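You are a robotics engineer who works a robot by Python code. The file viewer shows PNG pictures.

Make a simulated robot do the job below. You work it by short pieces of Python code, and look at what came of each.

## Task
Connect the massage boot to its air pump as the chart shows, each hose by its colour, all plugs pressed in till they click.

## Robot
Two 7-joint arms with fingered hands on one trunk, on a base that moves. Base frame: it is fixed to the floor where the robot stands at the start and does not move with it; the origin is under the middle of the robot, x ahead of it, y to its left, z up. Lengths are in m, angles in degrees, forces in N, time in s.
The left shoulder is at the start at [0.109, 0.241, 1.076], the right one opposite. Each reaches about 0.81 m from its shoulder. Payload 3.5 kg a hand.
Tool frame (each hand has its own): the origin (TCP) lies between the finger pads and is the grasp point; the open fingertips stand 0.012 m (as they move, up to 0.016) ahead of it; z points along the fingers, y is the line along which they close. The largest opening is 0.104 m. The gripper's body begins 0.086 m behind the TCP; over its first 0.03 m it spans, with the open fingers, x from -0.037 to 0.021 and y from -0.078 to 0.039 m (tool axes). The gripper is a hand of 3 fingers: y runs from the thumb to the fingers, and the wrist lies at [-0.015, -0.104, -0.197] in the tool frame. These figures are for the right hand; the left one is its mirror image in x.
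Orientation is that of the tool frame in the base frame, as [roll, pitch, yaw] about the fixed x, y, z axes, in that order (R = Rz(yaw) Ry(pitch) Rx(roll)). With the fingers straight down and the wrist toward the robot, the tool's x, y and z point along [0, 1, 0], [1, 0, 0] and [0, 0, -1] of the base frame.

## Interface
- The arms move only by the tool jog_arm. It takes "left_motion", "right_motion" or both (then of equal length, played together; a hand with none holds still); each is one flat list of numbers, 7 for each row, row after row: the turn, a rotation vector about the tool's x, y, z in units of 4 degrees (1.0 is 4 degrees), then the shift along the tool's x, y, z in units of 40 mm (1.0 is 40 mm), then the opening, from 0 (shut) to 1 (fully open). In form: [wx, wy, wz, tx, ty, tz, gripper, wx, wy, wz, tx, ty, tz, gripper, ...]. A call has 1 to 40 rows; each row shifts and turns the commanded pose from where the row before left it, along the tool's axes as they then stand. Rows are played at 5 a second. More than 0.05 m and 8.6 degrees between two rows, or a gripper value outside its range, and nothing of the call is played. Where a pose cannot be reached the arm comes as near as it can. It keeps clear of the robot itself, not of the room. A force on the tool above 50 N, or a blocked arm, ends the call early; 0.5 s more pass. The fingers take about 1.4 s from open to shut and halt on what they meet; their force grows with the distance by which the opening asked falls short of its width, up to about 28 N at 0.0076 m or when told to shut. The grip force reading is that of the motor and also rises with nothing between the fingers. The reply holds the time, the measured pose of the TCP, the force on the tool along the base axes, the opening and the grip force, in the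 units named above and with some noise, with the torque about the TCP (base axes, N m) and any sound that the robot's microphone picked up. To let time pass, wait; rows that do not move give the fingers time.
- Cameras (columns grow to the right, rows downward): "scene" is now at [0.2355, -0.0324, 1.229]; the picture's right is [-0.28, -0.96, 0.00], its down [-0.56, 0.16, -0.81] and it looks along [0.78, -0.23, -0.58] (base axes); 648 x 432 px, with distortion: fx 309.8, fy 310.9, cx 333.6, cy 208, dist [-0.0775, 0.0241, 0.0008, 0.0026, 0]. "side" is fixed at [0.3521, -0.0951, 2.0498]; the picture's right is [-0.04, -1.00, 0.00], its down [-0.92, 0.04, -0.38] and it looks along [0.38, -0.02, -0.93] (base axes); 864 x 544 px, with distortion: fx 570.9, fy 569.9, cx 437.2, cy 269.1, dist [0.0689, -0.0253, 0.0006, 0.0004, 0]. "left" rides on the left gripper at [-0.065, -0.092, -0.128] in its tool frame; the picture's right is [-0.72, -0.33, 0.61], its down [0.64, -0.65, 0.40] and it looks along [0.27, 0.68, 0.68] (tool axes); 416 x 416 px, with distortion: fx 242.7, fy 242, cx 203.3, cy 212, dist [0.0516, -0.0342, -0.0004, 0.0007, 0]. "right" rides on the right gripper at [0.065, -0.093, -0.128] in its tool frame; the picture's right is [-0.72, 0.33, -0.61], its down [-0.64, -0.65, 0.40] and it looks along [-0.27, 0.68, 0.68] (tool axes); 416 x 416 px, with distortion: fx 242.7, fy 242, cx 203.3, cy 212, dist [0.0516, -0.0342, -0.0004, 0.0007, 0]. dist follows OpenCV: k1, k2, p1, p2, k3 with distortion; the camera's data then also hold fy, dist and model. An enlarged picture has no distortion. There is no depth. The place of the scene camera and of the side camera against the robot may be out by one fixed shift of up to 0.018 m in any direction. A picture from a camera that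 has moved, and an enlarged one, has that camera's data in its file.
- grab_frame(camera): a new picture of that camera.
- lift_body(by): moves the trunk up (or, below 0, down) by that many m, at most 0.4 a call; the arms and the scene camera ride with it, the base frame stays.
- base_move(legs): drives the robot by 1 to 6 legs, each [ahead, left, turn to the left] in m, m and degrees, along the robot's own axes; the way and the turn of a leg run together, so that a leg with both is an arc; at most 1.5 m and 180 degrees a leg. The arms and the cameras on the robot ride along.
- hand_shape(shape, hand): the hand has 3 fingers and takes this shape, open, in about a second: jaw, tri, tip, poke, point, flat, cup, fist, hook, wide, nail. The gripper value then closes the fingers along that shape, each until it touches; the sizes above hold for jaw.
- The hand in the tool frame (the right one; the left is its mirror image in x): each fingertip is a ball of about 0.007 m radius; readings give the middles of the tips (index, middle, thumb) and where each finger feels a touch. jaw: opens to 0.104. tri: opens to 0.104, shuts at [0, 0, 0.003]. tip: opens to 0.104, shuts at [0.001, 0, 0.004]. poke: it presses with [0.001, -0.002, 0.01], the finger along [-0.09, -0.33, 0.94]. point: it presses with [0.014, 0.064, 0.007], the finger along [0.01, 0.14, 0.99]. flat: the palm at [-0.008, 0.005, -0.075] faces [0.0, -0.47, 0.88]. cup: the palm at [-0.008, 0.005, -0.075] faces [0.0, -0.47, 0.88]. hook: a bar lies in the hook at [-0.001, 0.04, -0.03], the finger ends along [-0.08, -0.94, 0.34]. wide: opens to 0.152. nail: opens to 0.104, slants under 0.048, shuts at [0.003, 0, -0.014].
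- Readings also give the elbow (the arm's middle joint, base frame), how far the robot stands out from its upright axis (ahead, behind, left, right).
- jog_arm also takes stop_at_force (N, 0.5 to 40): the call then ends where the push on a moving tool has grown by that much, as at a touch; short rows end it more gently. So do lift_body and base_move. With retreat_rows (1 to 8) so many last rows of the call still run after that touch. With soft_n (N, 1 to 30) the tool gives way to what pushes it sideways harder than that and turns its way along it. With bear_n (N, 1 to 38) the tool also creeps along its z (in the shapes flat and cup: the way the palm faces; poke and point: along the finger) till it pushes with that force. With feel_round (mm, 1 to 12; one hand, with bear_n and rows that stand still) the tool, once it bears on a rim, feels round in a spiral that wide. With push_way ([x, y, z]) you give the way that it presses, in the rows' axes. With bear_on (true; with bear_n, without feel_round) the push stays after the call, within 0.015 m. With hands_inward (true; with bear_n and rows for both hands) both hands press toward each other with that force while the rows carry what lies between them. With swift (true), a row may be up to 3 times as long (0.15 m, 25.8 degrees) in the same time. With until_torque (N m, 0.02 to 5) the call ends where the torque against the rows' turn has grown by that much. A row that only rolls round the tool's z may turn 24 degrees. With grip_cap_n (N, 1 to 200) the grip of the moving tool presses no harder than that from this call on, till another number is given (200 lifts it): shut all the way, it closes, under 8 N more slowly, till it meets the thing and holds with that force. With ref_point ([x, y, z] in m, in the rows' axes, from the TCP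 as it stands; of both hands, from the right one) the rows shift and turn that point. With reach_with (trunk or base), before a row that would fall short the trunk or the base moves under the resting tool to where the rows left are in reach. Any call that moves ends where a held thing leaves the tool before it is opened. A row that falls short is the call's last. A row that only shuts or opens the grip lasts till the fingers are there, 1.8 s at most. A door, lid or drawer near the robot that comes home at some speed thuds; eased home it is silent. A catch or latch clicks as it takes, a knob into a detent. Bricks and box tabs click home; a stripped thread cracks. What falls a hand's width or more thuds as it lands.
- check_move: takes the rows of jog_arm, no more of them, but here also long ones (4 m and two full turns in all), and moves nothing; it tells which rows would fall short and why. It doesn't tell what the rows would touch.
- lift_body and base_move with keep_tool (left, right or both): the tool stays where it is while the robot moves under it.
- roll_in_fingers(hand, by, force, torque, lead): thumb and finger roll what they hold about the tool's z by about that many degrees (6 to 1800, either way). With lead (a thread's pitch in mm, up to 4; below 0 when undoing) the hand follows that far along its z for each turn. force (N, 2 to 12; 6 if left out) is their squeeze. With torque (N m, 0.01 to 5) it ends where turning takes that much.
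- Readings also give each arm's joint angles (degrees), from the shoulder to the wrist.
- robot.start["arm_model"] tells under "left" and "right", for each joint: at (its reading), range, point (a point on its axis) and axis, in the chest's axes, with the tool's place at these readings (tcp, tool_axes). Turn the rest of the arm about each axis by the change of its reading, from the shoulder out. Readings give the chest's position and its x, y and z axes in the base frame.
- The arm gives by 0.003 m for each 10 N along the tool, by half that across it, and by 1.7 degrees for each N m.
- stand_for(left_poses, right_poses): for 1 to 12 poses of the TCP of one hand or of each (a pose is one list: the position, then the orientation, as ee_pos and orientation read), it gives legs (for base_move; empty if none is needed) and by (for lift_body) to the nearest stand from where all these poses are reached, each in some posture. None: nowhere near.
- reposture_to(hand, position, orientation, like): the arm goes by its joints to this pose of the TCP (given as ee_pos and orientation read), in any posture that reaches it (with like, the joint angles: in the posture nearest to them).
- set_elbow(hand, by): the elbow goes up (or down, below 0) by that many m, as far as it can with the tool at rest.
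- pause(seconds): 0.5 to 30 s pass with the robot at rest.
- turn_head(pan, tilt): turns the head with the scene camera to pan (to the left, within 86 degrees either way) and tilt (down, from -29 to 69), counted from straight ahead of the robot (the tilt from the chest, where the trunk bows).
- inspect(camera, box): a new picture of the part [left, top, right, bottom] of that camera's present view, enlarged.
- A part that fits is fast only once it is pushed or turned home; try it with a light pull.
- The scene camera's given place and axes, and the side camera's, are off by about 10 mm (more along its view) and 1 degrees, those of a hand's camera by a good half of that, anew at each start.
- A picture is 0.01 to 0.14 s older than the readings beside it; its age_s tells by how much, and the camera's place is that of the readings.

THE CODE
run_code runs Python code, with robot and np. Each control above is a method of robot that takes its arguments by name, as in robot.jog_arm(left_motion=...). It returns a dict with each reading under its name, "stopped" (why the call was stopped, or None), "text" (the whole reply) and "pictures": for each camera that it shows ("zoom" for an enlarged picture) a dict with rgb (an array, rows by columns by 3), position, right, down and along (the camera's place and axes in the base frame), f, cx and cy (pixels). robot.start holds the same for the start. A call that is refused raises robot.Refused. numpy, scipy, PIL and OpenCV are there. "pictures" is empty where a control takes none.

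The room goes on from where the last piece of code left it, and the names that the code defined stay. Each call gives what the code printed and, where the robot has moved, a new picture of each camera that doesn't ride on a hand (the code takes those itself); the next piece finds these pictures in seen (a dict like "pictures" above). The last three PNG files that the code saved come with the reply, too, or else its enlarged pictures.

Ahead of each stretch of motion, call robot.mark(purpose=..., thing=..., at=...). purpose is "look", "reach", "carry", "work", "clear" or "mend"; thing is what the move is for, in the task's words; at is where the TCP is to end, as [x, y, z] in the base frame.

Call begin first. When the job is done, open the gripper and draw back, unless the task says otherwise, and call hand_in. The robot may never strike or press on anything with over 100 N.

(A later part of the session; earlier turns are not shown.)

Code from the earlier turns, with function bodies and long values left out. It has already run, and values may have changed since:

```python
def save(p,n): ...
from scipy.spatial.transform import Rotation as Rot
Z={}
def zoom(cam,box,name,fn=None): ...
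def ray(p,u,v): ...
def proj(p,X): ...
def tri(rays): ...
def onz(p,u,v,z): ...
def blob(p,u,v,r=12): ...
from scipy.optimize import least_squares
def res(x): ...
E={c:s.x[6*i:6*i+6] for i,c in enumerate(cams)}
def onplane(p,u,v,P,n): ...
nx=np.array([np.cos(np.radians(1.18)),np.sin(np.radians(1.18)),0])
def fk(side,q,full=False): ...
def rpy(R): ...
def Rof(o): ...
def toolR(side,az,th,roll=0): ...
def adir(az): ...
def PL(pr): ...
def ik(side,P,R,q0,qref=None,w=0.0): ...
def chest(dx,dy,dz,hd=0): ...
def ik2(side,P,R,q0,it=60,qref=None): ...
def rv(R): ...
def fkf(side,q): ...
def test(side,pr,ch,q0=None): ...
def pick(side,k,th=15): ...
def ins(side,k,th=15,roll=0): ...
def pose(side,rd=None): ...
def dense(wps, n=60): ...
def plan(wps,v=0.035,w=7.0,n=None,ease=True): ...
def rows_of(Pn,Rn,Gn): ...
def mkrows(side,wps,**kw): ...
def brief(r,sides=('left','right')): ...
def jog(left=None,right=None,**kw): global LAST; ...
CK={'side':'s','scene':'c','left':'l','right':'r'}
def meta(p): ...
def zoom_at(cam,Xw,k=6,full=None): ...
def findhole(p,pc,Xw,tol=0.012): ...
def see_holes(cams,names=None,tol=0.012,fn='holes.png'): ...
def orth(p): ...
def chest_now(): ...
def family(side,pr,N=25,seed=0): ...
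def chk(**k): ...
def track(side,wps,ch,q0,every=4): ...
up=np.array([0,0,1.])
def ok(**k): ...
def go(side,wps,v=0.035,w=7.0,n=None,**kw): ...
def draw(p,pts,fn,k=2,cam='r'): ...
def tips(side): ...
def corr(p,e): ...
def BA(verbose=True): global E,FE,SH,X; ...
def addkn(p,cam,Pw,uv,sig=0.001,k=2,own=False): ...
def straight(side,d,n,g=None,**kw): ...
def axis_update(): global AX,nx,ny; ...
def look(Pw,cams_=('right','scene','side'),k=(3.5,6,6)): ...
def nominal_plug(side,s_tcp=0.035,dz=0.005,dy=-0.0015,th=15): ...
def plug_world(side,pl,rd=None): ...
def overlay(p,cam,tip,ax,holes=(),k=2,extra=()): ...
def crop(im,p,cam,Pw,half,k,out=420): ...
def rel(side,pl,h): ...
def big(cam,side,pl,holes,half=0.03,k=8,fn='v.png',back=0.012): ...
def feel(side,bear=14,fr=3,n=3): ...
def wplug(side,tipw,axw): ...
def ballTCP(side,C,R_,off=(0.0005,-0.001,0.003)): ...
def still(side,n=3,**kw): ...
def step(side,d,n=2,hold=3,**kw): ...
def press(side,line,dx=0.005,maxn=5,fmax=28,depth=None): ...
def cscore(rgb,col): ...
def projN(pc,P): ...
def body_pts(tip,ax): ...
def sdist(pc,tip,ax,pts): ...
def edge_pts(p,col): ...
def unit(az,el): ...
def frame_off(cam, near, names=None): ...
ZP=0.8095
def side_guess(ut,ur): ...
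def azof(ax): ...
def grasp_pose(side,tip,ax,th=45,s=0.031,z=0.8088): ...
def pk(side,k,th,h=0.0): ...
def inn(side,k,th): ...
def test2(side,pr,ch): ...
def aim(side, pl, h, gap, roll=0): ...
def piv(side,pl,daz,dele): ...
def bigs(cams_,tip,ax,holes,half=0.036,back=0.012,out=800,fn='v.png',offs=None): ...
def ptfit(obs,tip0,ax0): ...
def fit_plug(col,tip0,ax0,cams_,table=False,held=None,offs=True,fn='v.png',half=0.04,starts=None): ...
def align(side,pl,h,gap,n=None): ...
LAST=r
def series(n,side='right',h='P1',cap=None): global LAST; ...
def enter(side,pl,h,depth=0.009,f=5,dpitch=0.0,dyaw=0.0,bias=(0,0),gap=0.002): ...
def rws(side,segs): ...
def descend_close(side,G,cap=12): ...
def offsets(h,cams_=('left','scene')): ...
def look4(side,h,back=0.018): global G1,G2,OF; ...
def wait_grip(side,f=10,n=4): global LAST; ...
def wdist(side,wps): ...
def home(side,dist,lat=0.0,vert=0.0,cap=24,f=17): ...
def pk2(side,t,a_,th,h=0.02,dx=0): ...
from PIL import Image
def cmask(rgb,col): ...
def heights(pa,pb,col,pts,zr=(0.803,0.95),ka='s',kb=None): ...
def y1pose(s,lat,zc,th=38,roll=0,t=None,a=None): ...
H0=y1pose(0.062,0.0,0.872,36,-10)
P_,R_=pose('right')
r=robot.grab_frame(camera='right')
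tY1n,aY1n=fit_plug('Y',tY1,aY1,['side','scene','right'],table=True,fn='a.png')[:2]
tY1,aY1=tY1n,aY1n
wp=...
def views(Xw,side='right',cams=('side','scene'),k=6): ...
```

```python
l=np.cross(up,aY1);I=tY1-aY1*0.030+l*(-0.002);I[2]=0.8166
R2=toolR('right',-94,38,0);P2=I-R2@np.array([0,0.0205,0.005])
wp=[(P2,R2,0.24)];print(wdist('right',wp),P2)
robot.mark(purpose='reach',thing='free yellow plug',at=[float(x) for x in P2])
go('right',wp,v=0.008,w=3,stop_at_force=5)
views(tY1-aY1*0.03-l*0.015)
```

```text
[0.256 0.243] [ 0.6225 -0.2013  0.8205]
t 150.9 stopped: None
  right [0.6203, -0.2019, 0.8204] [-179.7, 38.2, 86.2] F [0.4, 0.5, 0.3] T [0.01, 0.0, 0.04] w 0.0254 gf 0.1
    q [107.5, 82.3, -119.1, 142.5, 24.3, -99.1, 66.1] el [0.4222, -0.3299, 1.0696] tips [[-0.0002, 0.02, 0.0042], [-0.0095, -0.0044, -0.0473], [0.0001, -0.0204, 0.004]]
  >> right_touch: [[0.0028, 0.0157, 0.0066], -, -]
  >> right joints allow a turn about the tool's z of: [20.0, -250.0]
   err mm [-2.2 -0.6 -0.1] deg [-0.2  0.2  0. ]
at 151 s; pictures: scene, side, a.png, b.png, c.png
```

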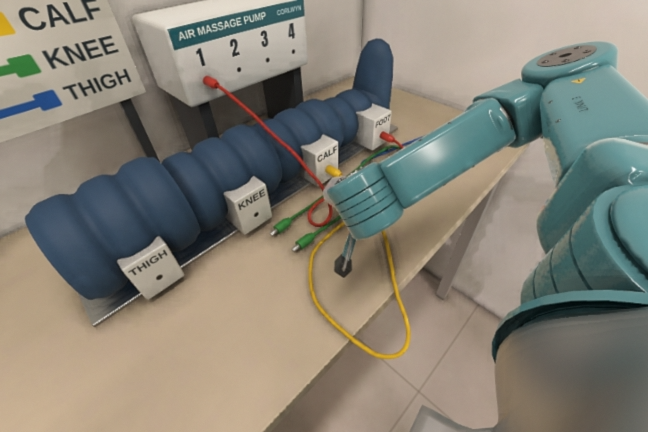

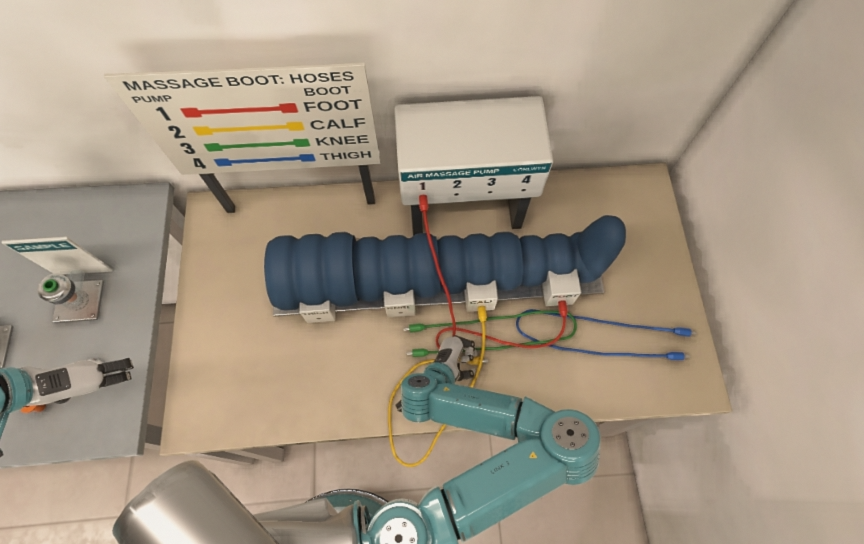

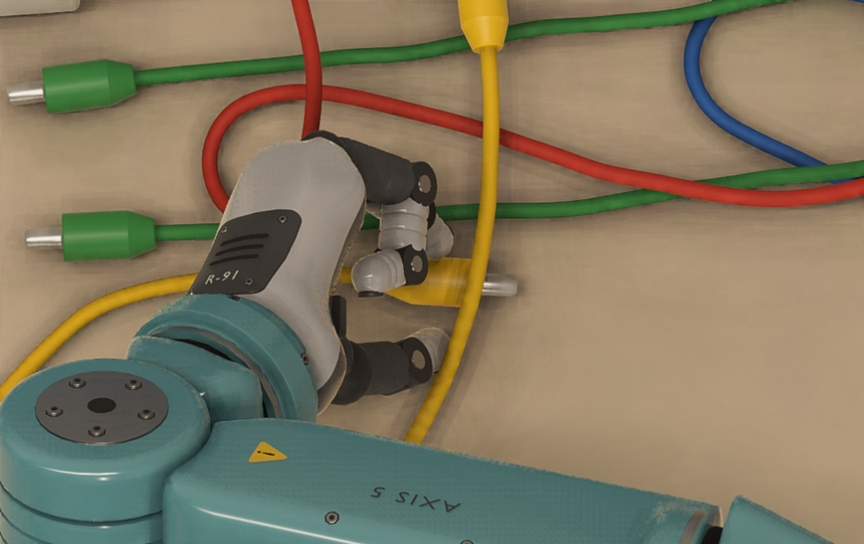

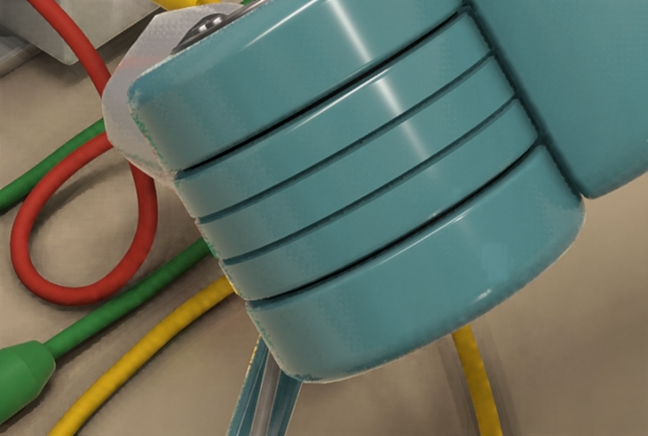

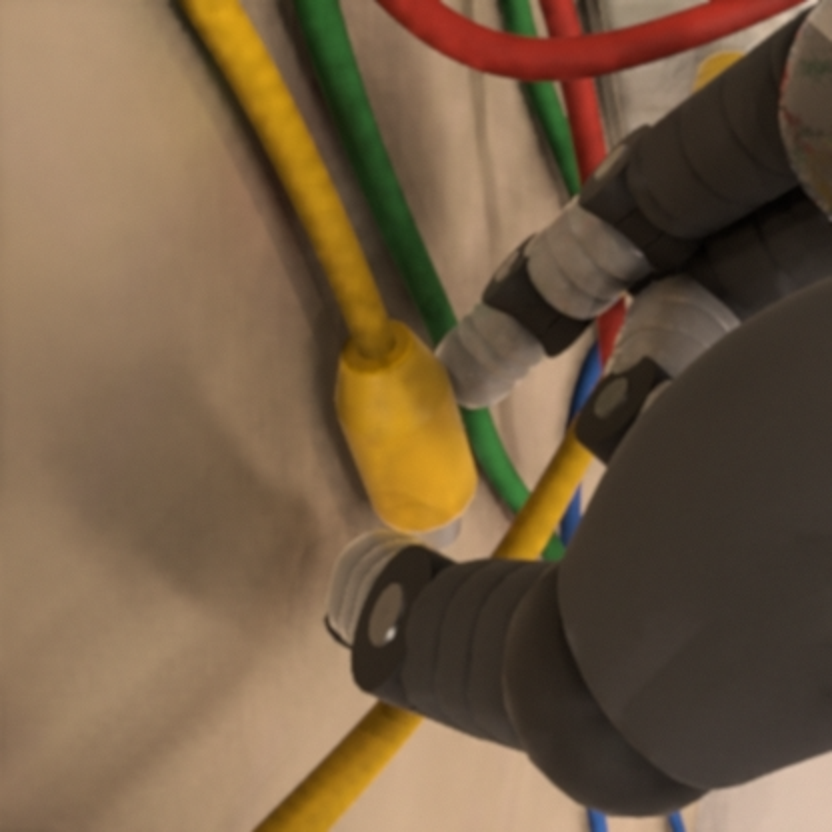

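```python
t_,a_=fit_plug('Y',tY1-l*0.0175,unit(np.radians(-92.5),0),['side','right'],table=True,fn='a.png')[:2]
G=grasp_pose('right',t_,a_,38,s=0.030,z=0.8108);P_,R_=pose('right')
print(G[0],(G[0]-P_)*1000,azof(a_))
for tp in LAST['right_fingertips']:
    w=P_+R_@np.array(tp);print('s',round((t_-w)@a_,4),'lat',round((w-t_)@np.cross(up,a_),4),'z',round(w[2],4))
```

```text
right frame offset mm [ 0.1 -1.3] n 1 spread [0. 0.]
  side inliers 120 / 415 extra offset mm [ 0.  -0.1]
  right inliers 378 / 886 extra offset mm [-1.7  0.3]
tip [ 0.6256 -0.2363  0.8095] az -95.3 el 0.0 sd mm [0.1 0.1 4. ] deg [ 0.2 10. ]
[ 0.629  -0.2055  0.8132] [ 8.6684 -3.5876 -7.199 ] -95.27749309581564
s 0.0315 lat 0.0116 z 0.8171
s 0.0554 lat -0.0132 z 0.8635
s 0.0309 lat -0.0288 z 0.8173
at 151 s; pictures: a.png
```

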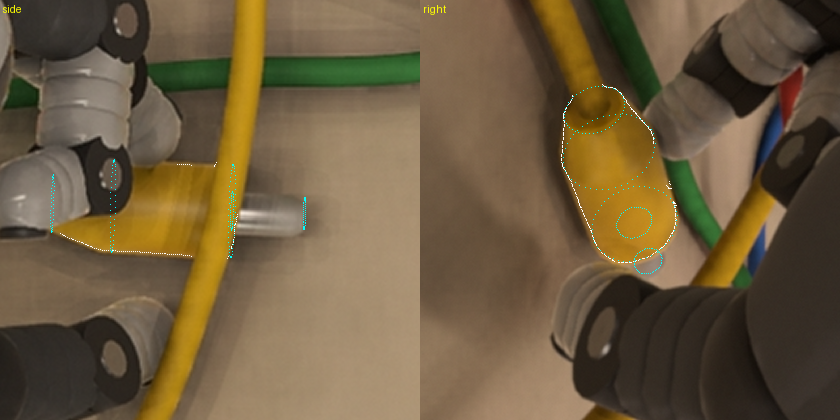

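```python
l=np.cross(up,a_);Gp=G[0]-l*0.0055
robot.mark(purpose='reach',thing='free yellow plug',at=[float(x) for x in Gp])
P_,R_=pose('right');d=Gp-P_
dh=d*[1,1,0];dv=d*[0,0,1]
rows=rws('right',[(dh*0.7+dv*0.35,1),(dh*0.3+dv*0.35,1),(dv*0.2,1),(dv*0.1,1)])
r=jog(right=rows,stop_at_force=3);print((pose('right')[0]-Gp)*1000)
if r['stopped'] is None and r['right_contact_force'][2]<2.0:
    jog(right=[0,0,0,0,0,0,0.0]*2,grip_cap_n=200);wait_grip('right',14,3)
views(t_-a_*0.03)
```

```text
t 152.1 stopped: None
  right [0.6258, -0.2042, 0.8134] [-179.8, 38.2, 86.1] F [0.1, 0.3, -0.3] T [0.0, -0.01, -0.01] w 0.0253 gf 0.1
    q [106.6, 82.0, -119.5, 141.1, 23.3, -97.7, 66.5] el [0.4229, -0.3296, 1.0678] tips [[-0.0002, 0.02, 0.0042], [-0.0095, -0.0044, -0.0473], [-0.0007, -0.0207, 0.003]]
  >> right joints allow a turn about the tool's z of: [30.0, -250.0]
[2.3083 0.7817 0.199 ]
t 153.8 stopped: None
  right [0.6257, -0.204, 0.8137] [-179.8, 38.2, 86.1] F [0.7, 0.9, -0.2] T [0.04, 0.03, 0.02] w 0.0095 gf 28.2
    q [106.6, 82.0, -119.5, 141.1, 23.3, -97.8, 66.5] el [0.4229, -0.3296, 1.0678] tips [[0.0012, 0.0107, 0.0042], [-0.0097, -0.003, -0.0542], [-0.0009, -0.0153, 0.0026]]
  >> left_mean force: [0.0, 0.04, 0.06]
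  >> right_mean force: [0.28, 0.16, 0.14]
  >> right_touch: [[0.0011, 0.0069, 0.0044], -, [0.0002, -0.0102, 0.004]]
  >> right joints allow a turn about the tool's z of: [30.0, -250.0]
at 154 s; pictures: scene, side, a.png, b.png, c.png
```

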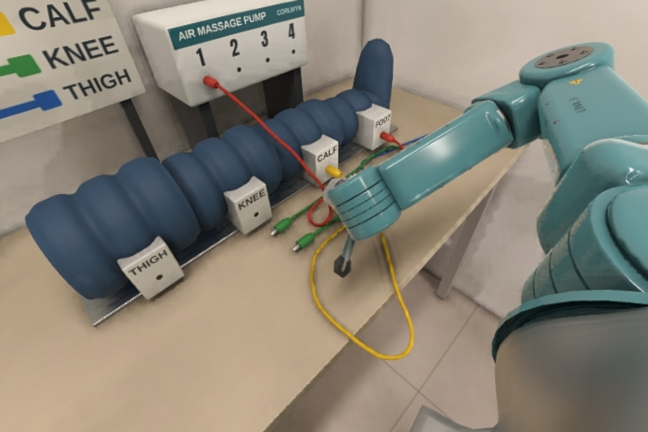

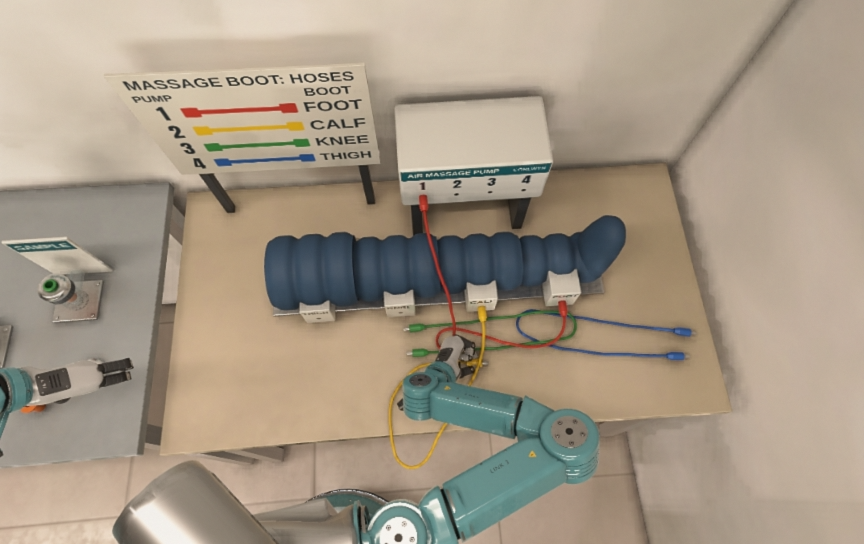

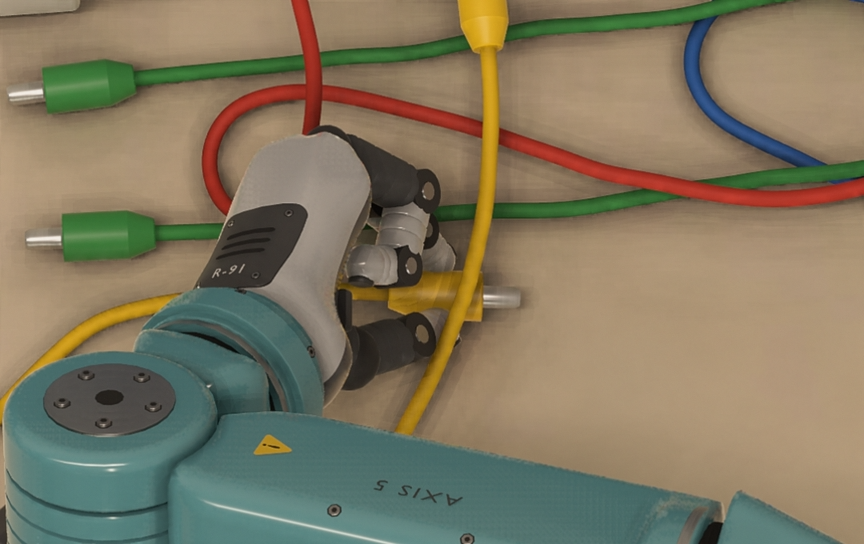

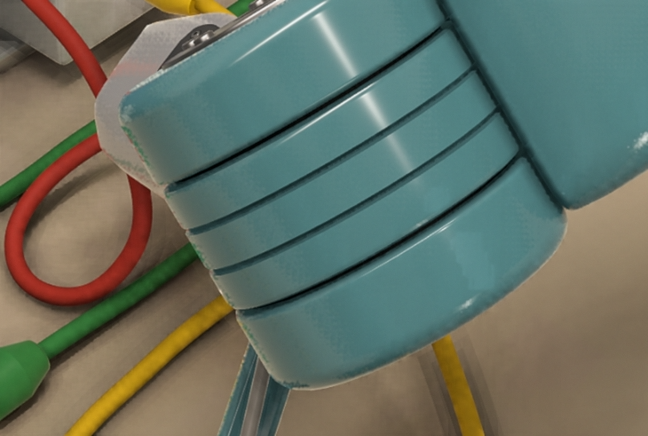

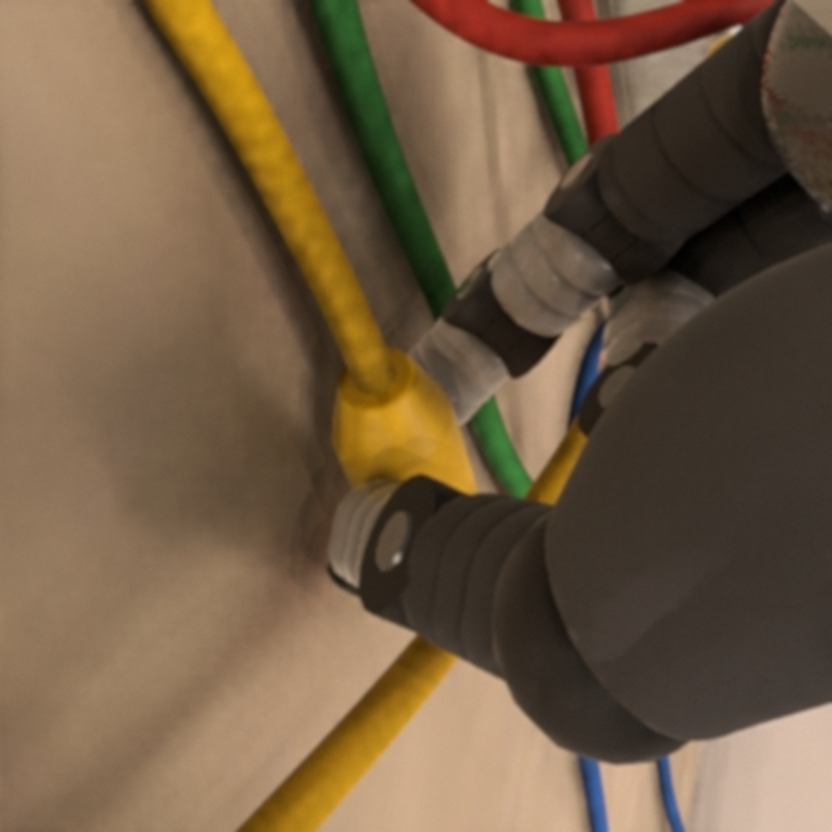

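```python
t_,a_=fit_plug('Y',np.array([0.6215,-0.2368,ZP]),unit(np.radians(-94),0),['side','right'],table=True,fn='a.png')[:2]
PLG=wplug('right',t_,a_);print(PLG)
cn=chest_now()
for roll in (0,-10,-20,10):
    print(roll,test2('right',aim('right',PLG,'P2',-0.014,roll),cn))
P_,R_=pose('right')
E_=aim('right',PLG,'P2',0.018,0)
wp=[(P_+[0.002,0.022,0.012],toolR('right',-94,38,-4),0),(np.array([0.632,-0.158,0.865]),toolR('right',-90,38,-14),0),(np.array([0.665,-0.17,0.94]),toolR('right',-50,38,-12),0),(np.array([0.74,-0.19,1.015]),toolR('right',-12,38,-4),0),(E_[0]-nx*0.05+up*0.008,E_[1],0),(E_[0],E_[1],0)]
print(wdist('right',wp));rows=mkrows('right',wp,v=0.025,w=6);print(len(rows)//7,ok(right_motion=rows))
```

```text
right frame offset mm [-1.1  0.3] n 1 spread [0. 0.]
  side inliers 108 / 541 extra offset mm [-0.1 -0. ]
  right inliers 218 / 584 extra offset mm [0.  0.6]
tip [ 0.621  -0.2365  0.8095] az -95.3 el 0.0 sd mm [0.1 0.1 4. ] deg [ 0.3 10. ]
(array([-0.0231, -0.0024,  0.0235]), array([-0.7856, -0.0224,  0.6183]))
0 (array([ 103.,   51.,  -54.,   40.,  104.,  -82., -107.]), 0.0, array([ 0.55, -0.23,  1.09]), 15)
-10 (array([ 106.,   52.,  -61.,   47.,  100.,  -80., -104.]), 0.0, array([ 0.55, -0.23,  1.1 ]), 22)
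-20 (array([ 109.,   52.,  -68.,   53.,   94.,  -79., -101.]), 0.0, array([ 0.55, -0.23,  1.11]), 28)
10 (array([ 101.,   48.,  -47.,   31.,  108.,  -85., -111.]), 0.0, array([ 0.55, -0.22,  1.09]), 6)
[0.25  0.251 0.257 0.266 0.255 0.248 0.244 0.244 0.247 0.255 0.269 0.288 0.312 0.339 0.367 0.4   0.439 0.477 0.51  0.529 0.537]
24 True
at 154 s; pictures: scene, side, a.png
```

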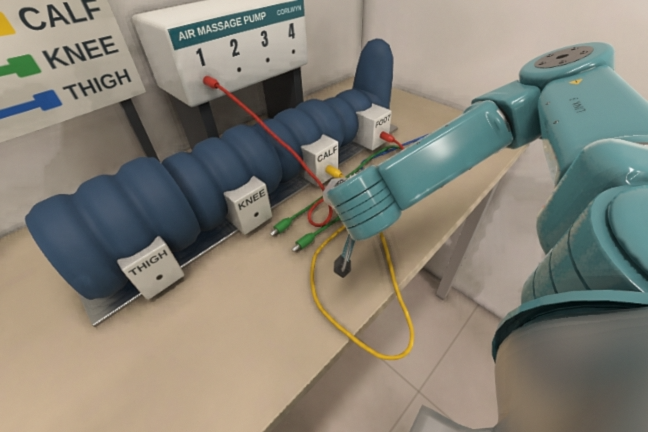

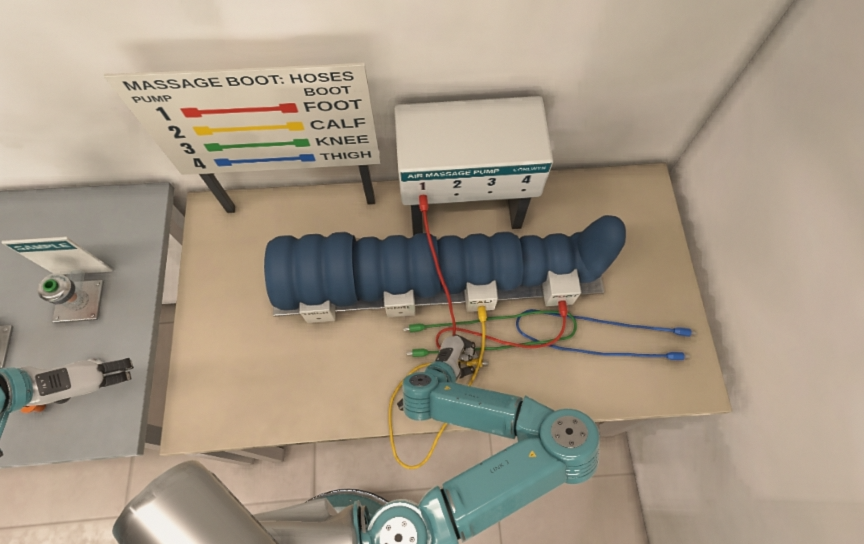

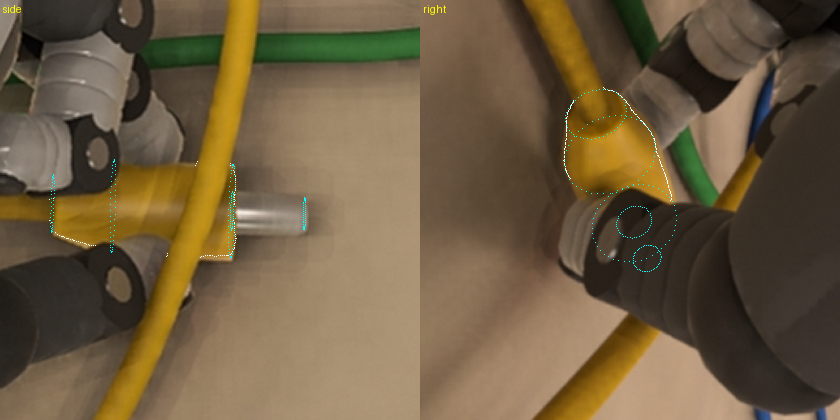

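```python
E_=aim('right',PLG,'P2',0.016,-8)
wp=[(P_+[0.001,0.024,0.012],toolR('right',-94,38,-4),0),(np.array([0.630,-0.154,0.862]),toolR('right',-90,38,-14),0),(np.array([0.662,-0.165,0.94]),toolR('right',-50,38,-12),0),(np.array([0.74,-0.19,1.015]),toolR('right',-12,38,-8),0),(E_[0]-nx*0.05+up*0.008,E_[1],0),(E_[0],E_[1],0)]
robot.mark(purpose='carry',thing='yellow plug to pump socket 2',at=[float(x) for x in E_[0]])
go('right',wp,v=0.024,w=6)
still('right',3,grip_cap_n=14)
rel('right',PLG,'P2');look4('right','P2')
```

```text
t 159.2 stopped: None
  right [0.8842, -0.1797, 1.0157] [-170.2, 37.7, -171.4] F [0.5, 0.3, -1.1] T [-0.01, 0.01, -0.02] w 0.007 gf 12.6
    q [125.1, 62.1, -100.7, 60.4, 124.9, -67.5, -103.7] el [0.5027, -0.2724, 1.1357] tips [[0.002, 0.0099, 0.0049], [-0.0089, -0.0017, -0.0589], [0.0, -0.0151, 0.0033]]
  >> right_touch: [[0.0029, 0.0049, 0.0059], -, [0.0006, -0.0097, 0.0053]]
  >> right joints allow a turn about the tool's z of: [50.0, -90.0]
   err mm [-0.4 -1.6  1. ] deg [ 0.2 -0.1  0.1]
t 160.0 stopped: None
  right [0.8841, -0.1801, 1.0157] [-170.0, 37.8, -171.3] F [-0.2, -0.7, -0.3] T [-0.01, -0.03, -0.01] w 0.0071 gf 6.8
    q [125.1, 62.2, -100.7, 60.5, 124.8, -67.5, -103.7] el [0.5032, -0.2729, 1.1321] tips [[0.0008, 0.0101, 0.0044], [-0.0084, -0.0018, -0.0583], [0.0015, -0.0144, 0.003]]
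  >> left_mean force: [0.1, -0.02, 0.25]
  >> right_mean force: [-0.11, -0.22, -0.28]
  >> right_touch: [[0.0023, 0.0067, 0.0058], -, [0.0009, -0.0097, 0.0051]]
  >> right joints allow a turn about the tool's z of: [50.0, -90.0]
tip rel hole mm (in,left,up) [-16.5  -2.    1.1] yaw,pitch 0.1 0.2
left frame offset mm [-0.4 -0.5] n 3 spread [0.4 0.1]
scene frame offset mm [0.2 0. ] n 3 spread [0.1 0. ]
at 161 s; pictures: scene, side, a.png, b.png
```

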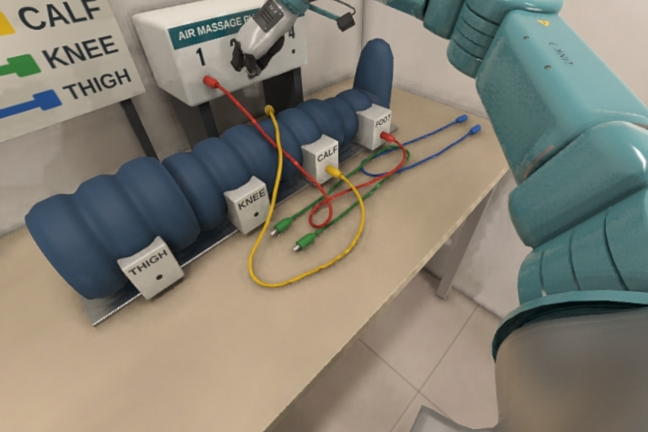

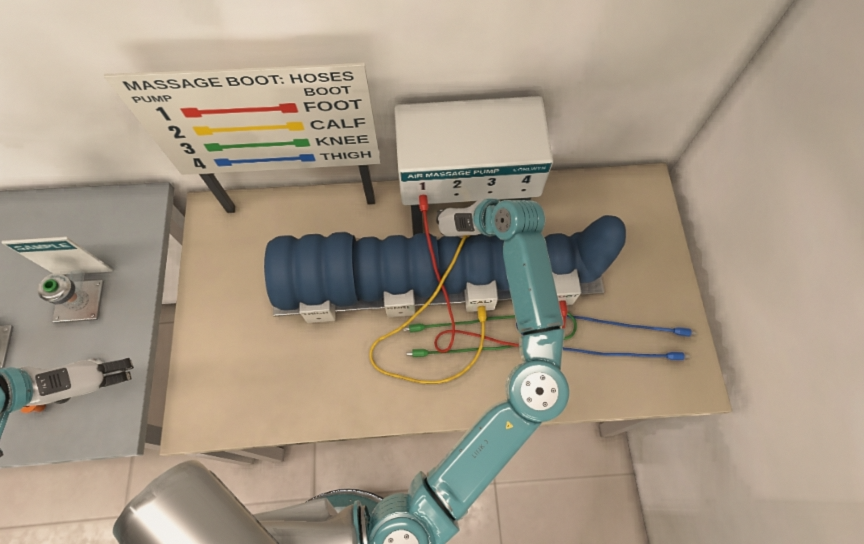

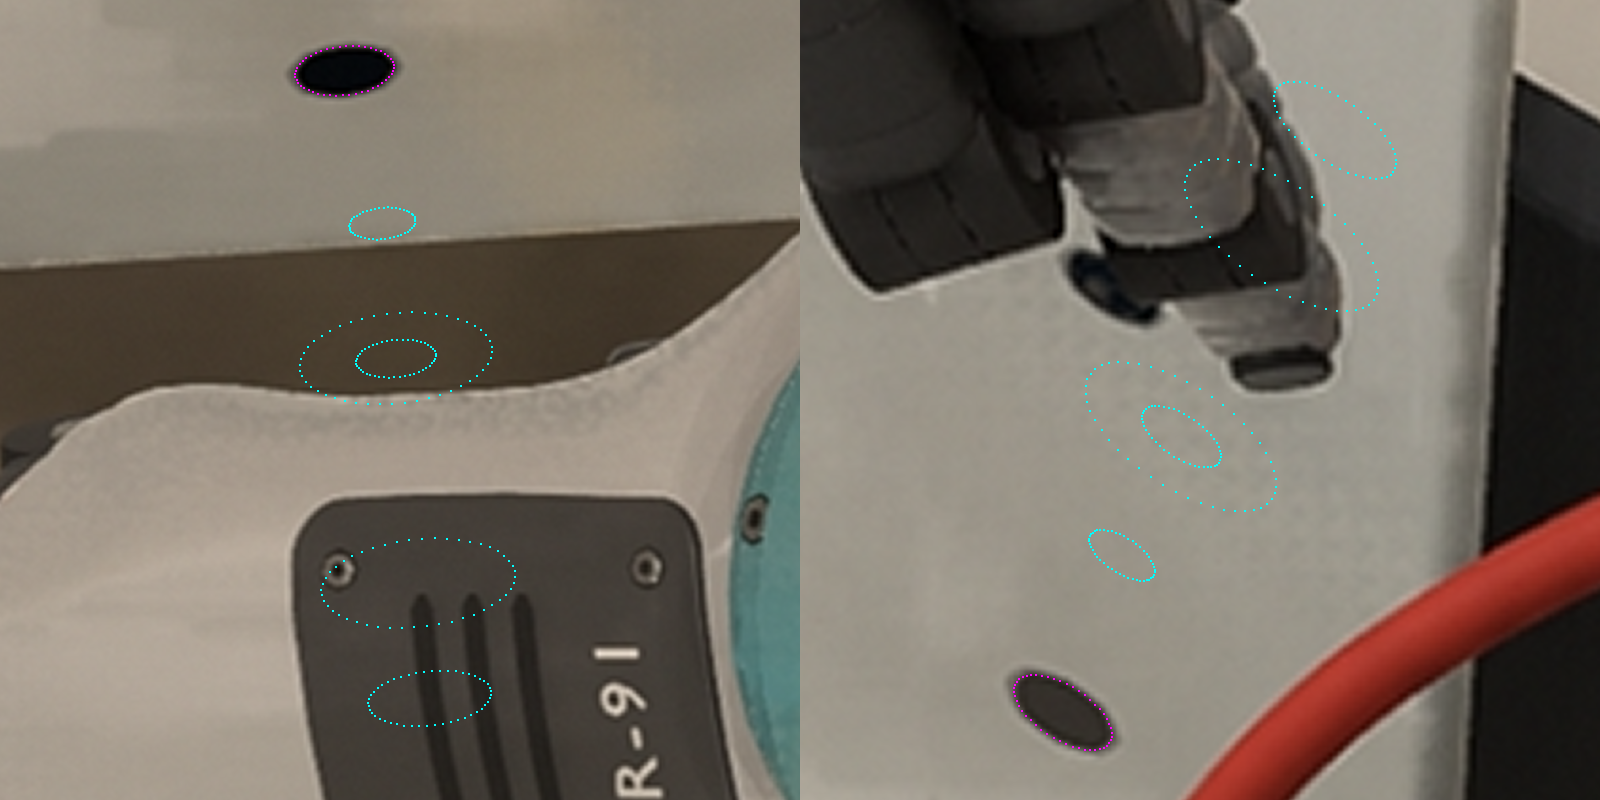

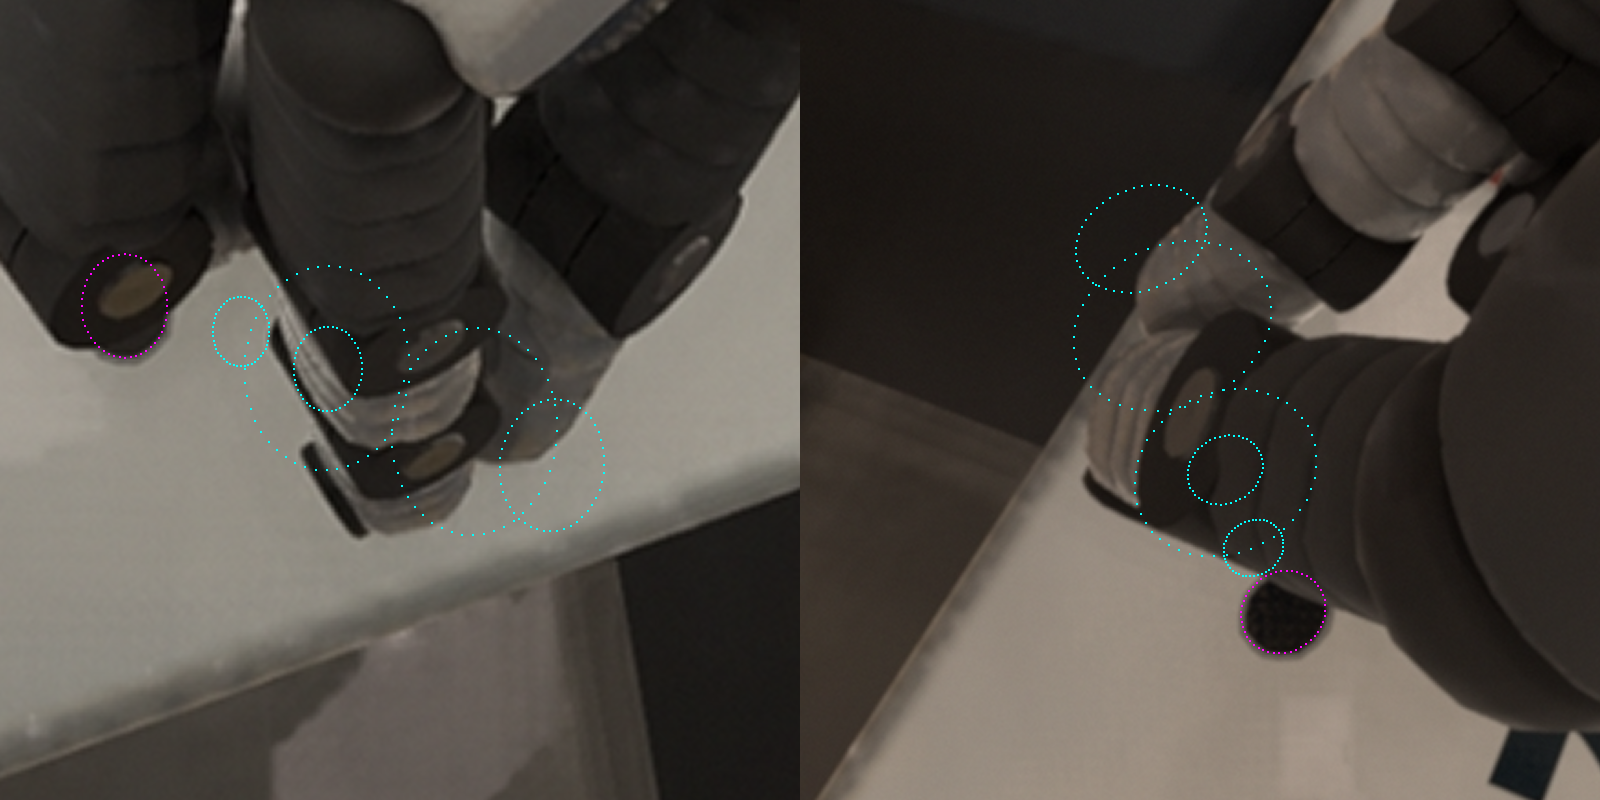

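```python
p=zoom('scene',[215,60,335,140],'s1','a.png')
r=robot.grab_frame(camera='right');Image.fromarray(r['pictures']['right']['rgb']).resize((832,832),Image.BICUBIC).save('b.png')
p=zoom_at('left',np.array([0.85,-0.19,0.97]),k=5);Z['l1']=p;Image.fromarray(p['rgb']).resize((832,832),Image.BICUBIC).save('c.png')
print(LAST['text'])
```

```text
clock: 160.0
left_ee_pos: [0.577, 0.458, 1.0367]
left_orientation: [179.0, -14.0, 17.3]
left_contact_force: [1.0, 0.2, 0.0]
left_mean force: [0.1, -0.02, 0.25]
left_ft_torque: [-0.01, -0.01, 0.0]
left_grip_width: 0.0503
left_grasp_force: 0.1
left_shape: jaw
left_fingertips: [[-0.0054, 0.0323, 0.0037], [0.0106, 0.0328, 0.0044], [-0.0007, -0.0323, 0.0034]]
left_joint angles: [99.3, 63.8, -52.3, 117.7, 110.1, -80.5, -29.0]
left_elbow: [0.3344, 0.7052, 1.0831]
right_ee_pos: [0.8841, -0.1801, 1.0157]
right_orientation: [-170.0, 37.8, -171.3]
right_contact_force: [-0.2, -0.7, -0.3]
right_mean force: [-0.11, -0.22, -0.28]
right_ft_torque: [-0.01, -0.03, -0.01]
right_grip_width: 0.0071
right_grasp_force: 6.8
right_shape: tip
right_fingertips: [[0.0008, 0.0101, 0.0044], [-0.0084, -0.0018, -0.0583], [0.0015, -0.0144, 0.003]]
right_touch: [[0.0023, 0.0067, 0.0058], -, [0.0009, -0.0097, 0.0051]]
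right_joint angles: [125.1, 62.2, -100.7, 60.5, 124.8, -67.5, -103.7]
right_elbow: [0.5032, -0.2729, 1.1321]
right joints allow a turn about the tool's z of: [50.0, -90.0]
trunk travel left (down, up): [-0.178, 0.577]
robot x, y, heading: [0.1587, 0.1713, 9.7]
stands out: [0.67, 0.24, 0.575, 0.587]
chest position: [0.2461, 0.1833, 1.0847]
chest axes: [[0.9558, 0.1627, -0.2449], [-0.1678, 0.9858, 0.0], [0.2414, 0.0411, 0.9695]]
head pan, tilt: [-54.1, 44.0]
at 161 s; pictures: a.png, b.png, c.png
```

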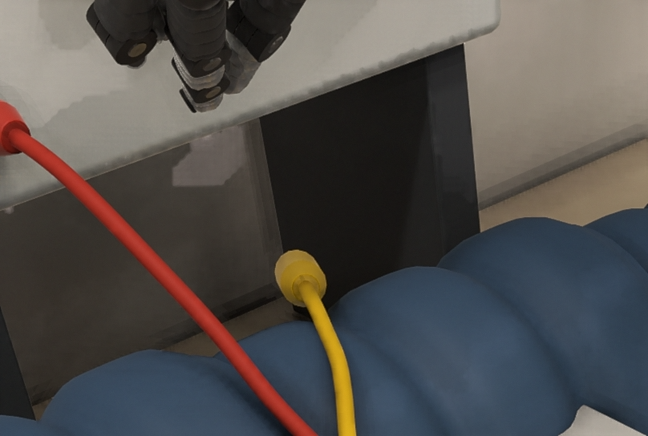

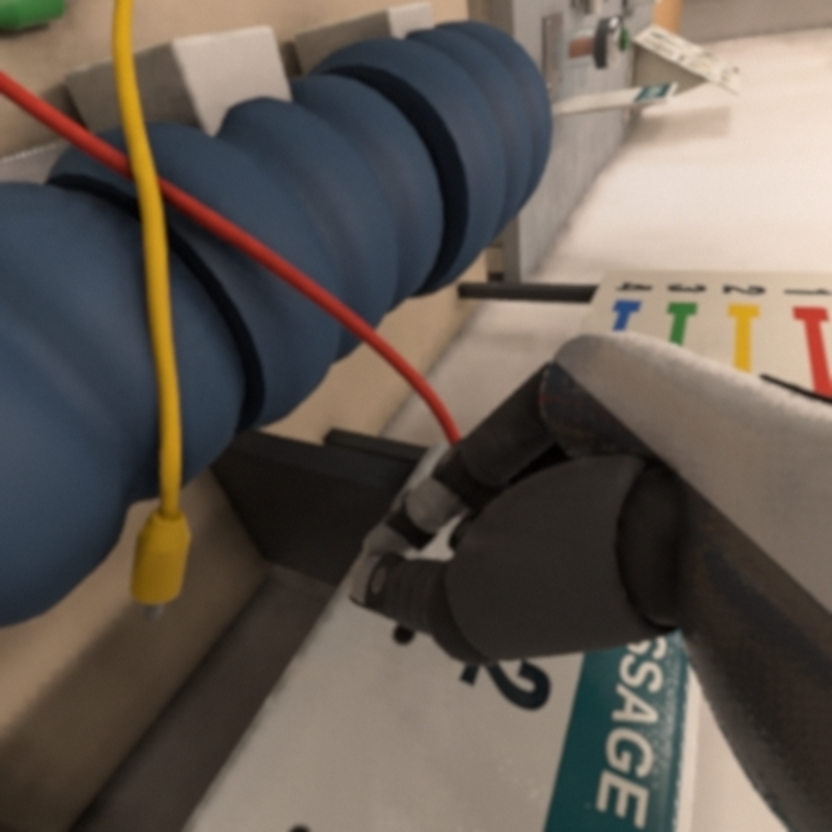

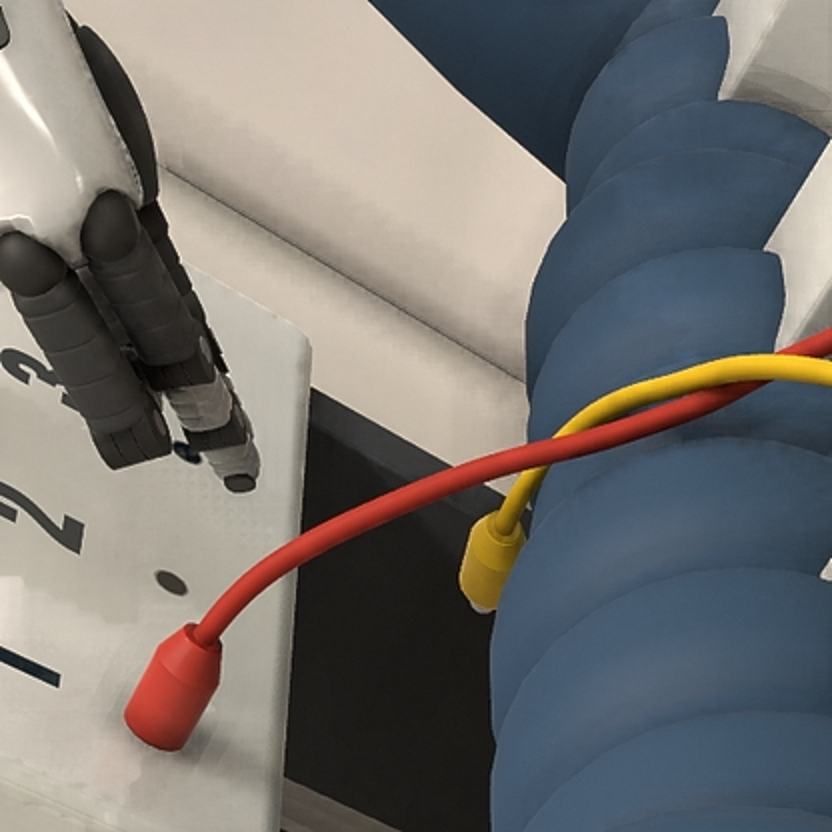

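```python
S1=corr(Z['s1'],E[CK['scene']]);Rr=corr(r['pictures']['right'],E[CK['right']]);L1=corr(Z['l1'],E[CK['left']])
kl=Z['l1']['rgb'].shape[0]/832;print(Z['l1']['rgb'].shape)
def tri2(obs):
    f=lambda x:np.concatenate([(projN(q,x[None])[0]-uv)/q['f']*((x-q['position'])@q['along'])*1000 for q,uv in obs])
    s=least_squares(f,np.array([0.85,-0.2,0.95]));print(s.fun.round(1));return s.x
rear=tri2([(S1,np.array([307,290])),(Rr,np.array([170,517])/2),(L1,np.array([505,528])*kl)])
tipw=tri2([(Rr,np.array([151,614])/2),(L1,np.array([481,606])*kl)])
print(rear,tipw,np.linalg.norm(tipw-rear))
a0=(tipw-rear)/np.linalg.norm(tipw-rear);t0=rear+a0*0.048
PLG=wplug('right',t0,a0)
OF=offsets('P2',('left','scene','right'))
G1=bigs(['left','right'],t0,a0,[],fn='a.png',offs=OF,back=0.024);G2=bigs(['scene','side'],t0,a0,[],fn='b.png',offs=OF,back=0.024)
```

```text
(416, 416, 3)
[-0.7 -1.1 -1.6 -1.  -0.5  0.5]
[-0.1 -0.  -0.1  0. ]
[ 0.8742 -0.1979  0.9324] [ 0.915  -0.2192  0.9201] 0.0476490387486065
left frame offset mm [-0.4 -0.5] n 3 spread [0.4 0.1]
scene frame offset mm [0.2 0. ] n 3 spread [0.1 0.1]
right no holes
at 161 s; pictures: a.png, b.png
```

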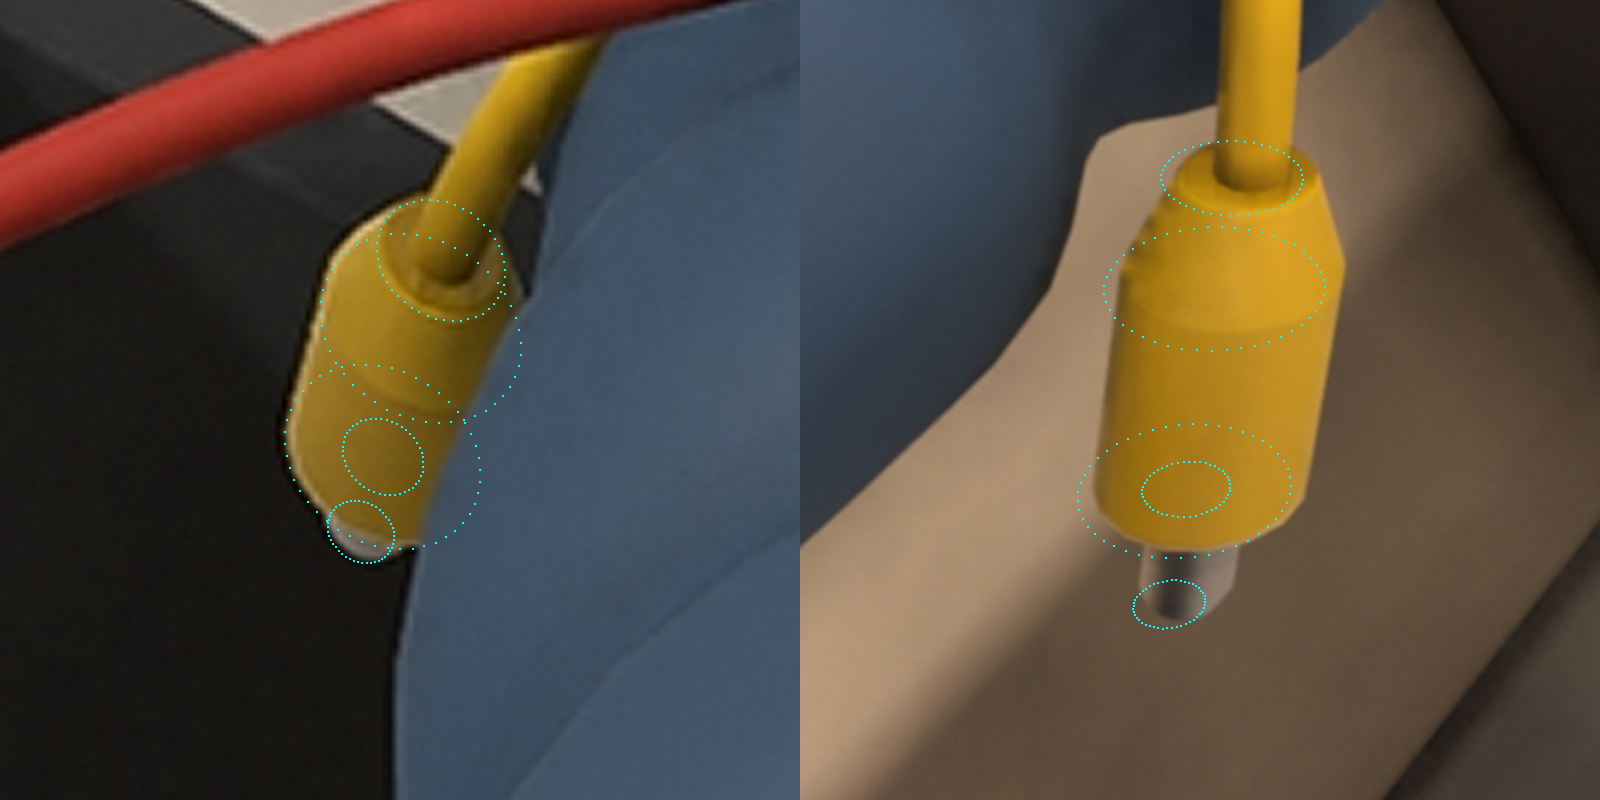

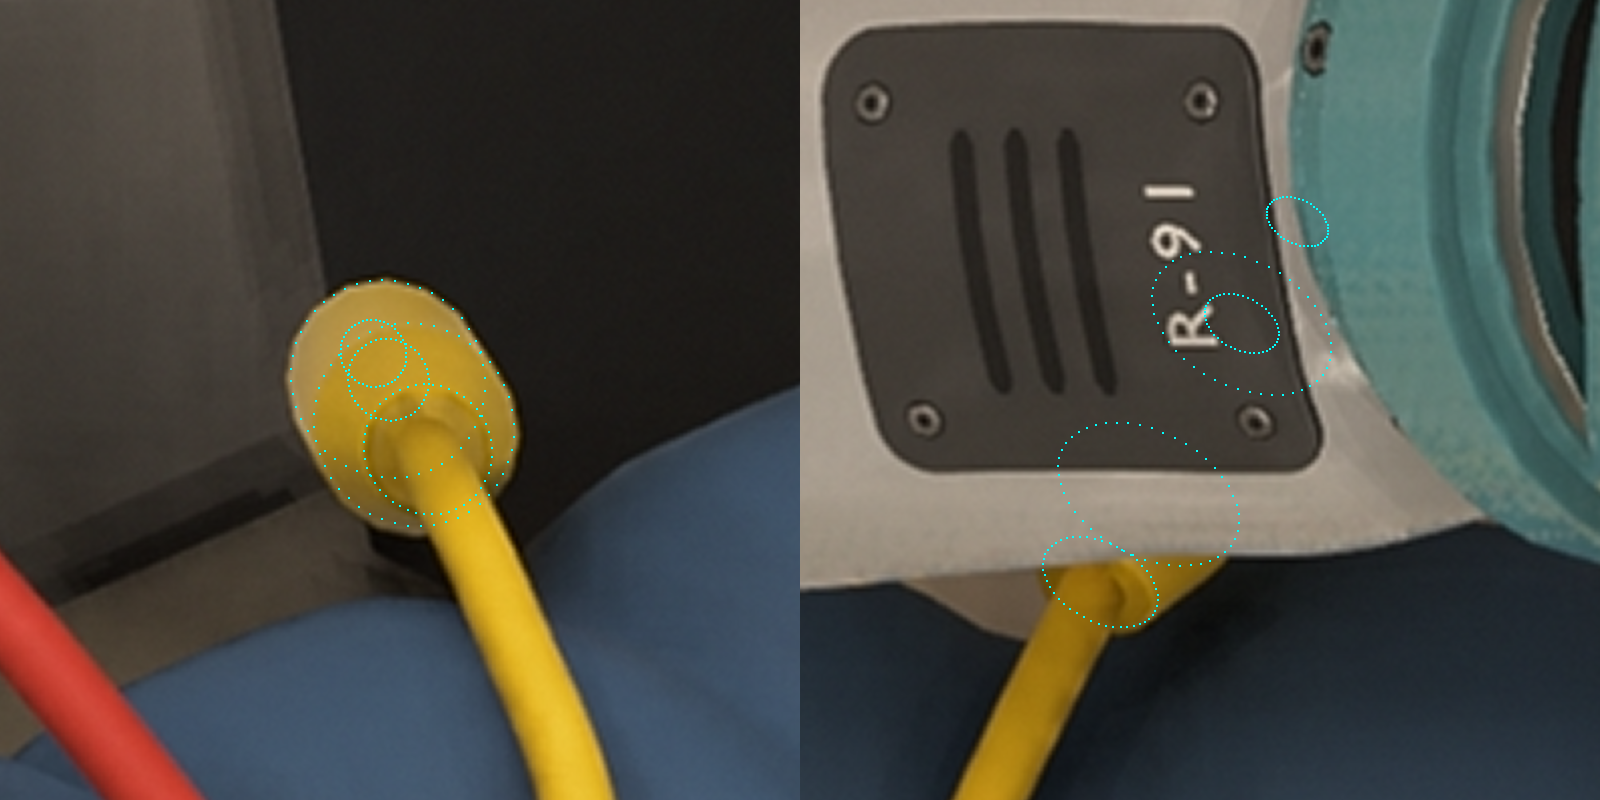

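```python
t0=t0+np.array([-0.0005,0.0,0.0])
def airpose(side,tip,ax,th=40,s=0.030,deep=0.0015,roll=0):
    el=np.degrees(np.arcsin(ax[2]));R2=toolR(side,azof(ax),th+el)
    R2=Rot.from_rotvec(ax*np.radians(roll)).as_matrix()@R2
    sg=1 if side=='right' else -1
    n_=R2@np.array([sg*np.sin(np.radians(th)),0,np.cos(np.radians(th))])
    return ballTCP(side,tip-ax*s+n_*deep,R2,(0.0002,-0.0005,0.0035)),R2
G=airpose('right',t0,a0);print(G[0],G[1].T@a0)
wp=[(G[0]-G[1][:,2]*0.045,G[1],0.33),(G[0],G[1],0.33)]
robot.mark(purpose='mend',thing='yellow plug that slipped onto the boot',at=[float(x) for x in G[0]])
go('right',wp,v=0.014,w=6,grip_cap_n=200)
def balls(side,tip,ax):
    P_,R_=pose(side);l_=np.cross(up,ax);l_/=np.linalg.norm(l_);u_=np.cross(ax,l_)
    for i in (0,2):
        w=P_+R_@np.array(LAST[side+'_fingertips'][i]);print('  ball',i,'s',round((tip-w)@ax,4),'lat',round((w-tip)@l_,4),'up',round((w-tip)@u_,4))
balls('right',t0,a0)
OF=offsets('P2',('left','scene','right'))
G1=bigs(['left','right'],t0,a0,[],fn='a.png',offs=OF,back=0.024);G2=bigs(['scene','side'],t0,a0,[],fn='b.png',offs=OF,back=0.024)
```

```text
[ 0.8878 -0.2047  0.9296] [-0.766   0.      0.6428]
t 163.7 stopped: None
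  right [0.8867, -0.2031, 0.931] [179.7, 24.8, 152.4] F [-0.4, 0.2, 1.3] T [-0.03, -0.02, -0.01] w 0.0352 gf 0.0
    q [118.8, 64.7, -106.4, 65.2, 118.5, -50.8, -69.3] el [0.499, -0.2805, 1.1123] tips [[-0.0011, 0.0245, 0.0042], [-0.0093, -0.0042, -0.0468], [-0.0009, -0.025, 0.0036]]
  >> right_touch: [-, -, [0.0026, -0.0283, 0.0104]]
  >> right joints allow a turn about the tool's z of: [20.0, -40.0]
   err mm [-1.1  1.6  1.4] deg [0.3 0.  0.2]
  ball 0 s 0.0307 lat 0.0259 up -0.0002
  ball 2 s 0.0311 lat -0.0236 up -0.0001
left frame offset mm [-0.4 -0.5] n 4 spread [0.4 0.2]
scene frame offset mm [-0.2  0.4] n 4 spread [1.  0.4]
right frame offset mm [-1.1 -0.2] n 1 spread [0. 0.]
at 164 s; pictures: scene, side, a.png, b.png
```

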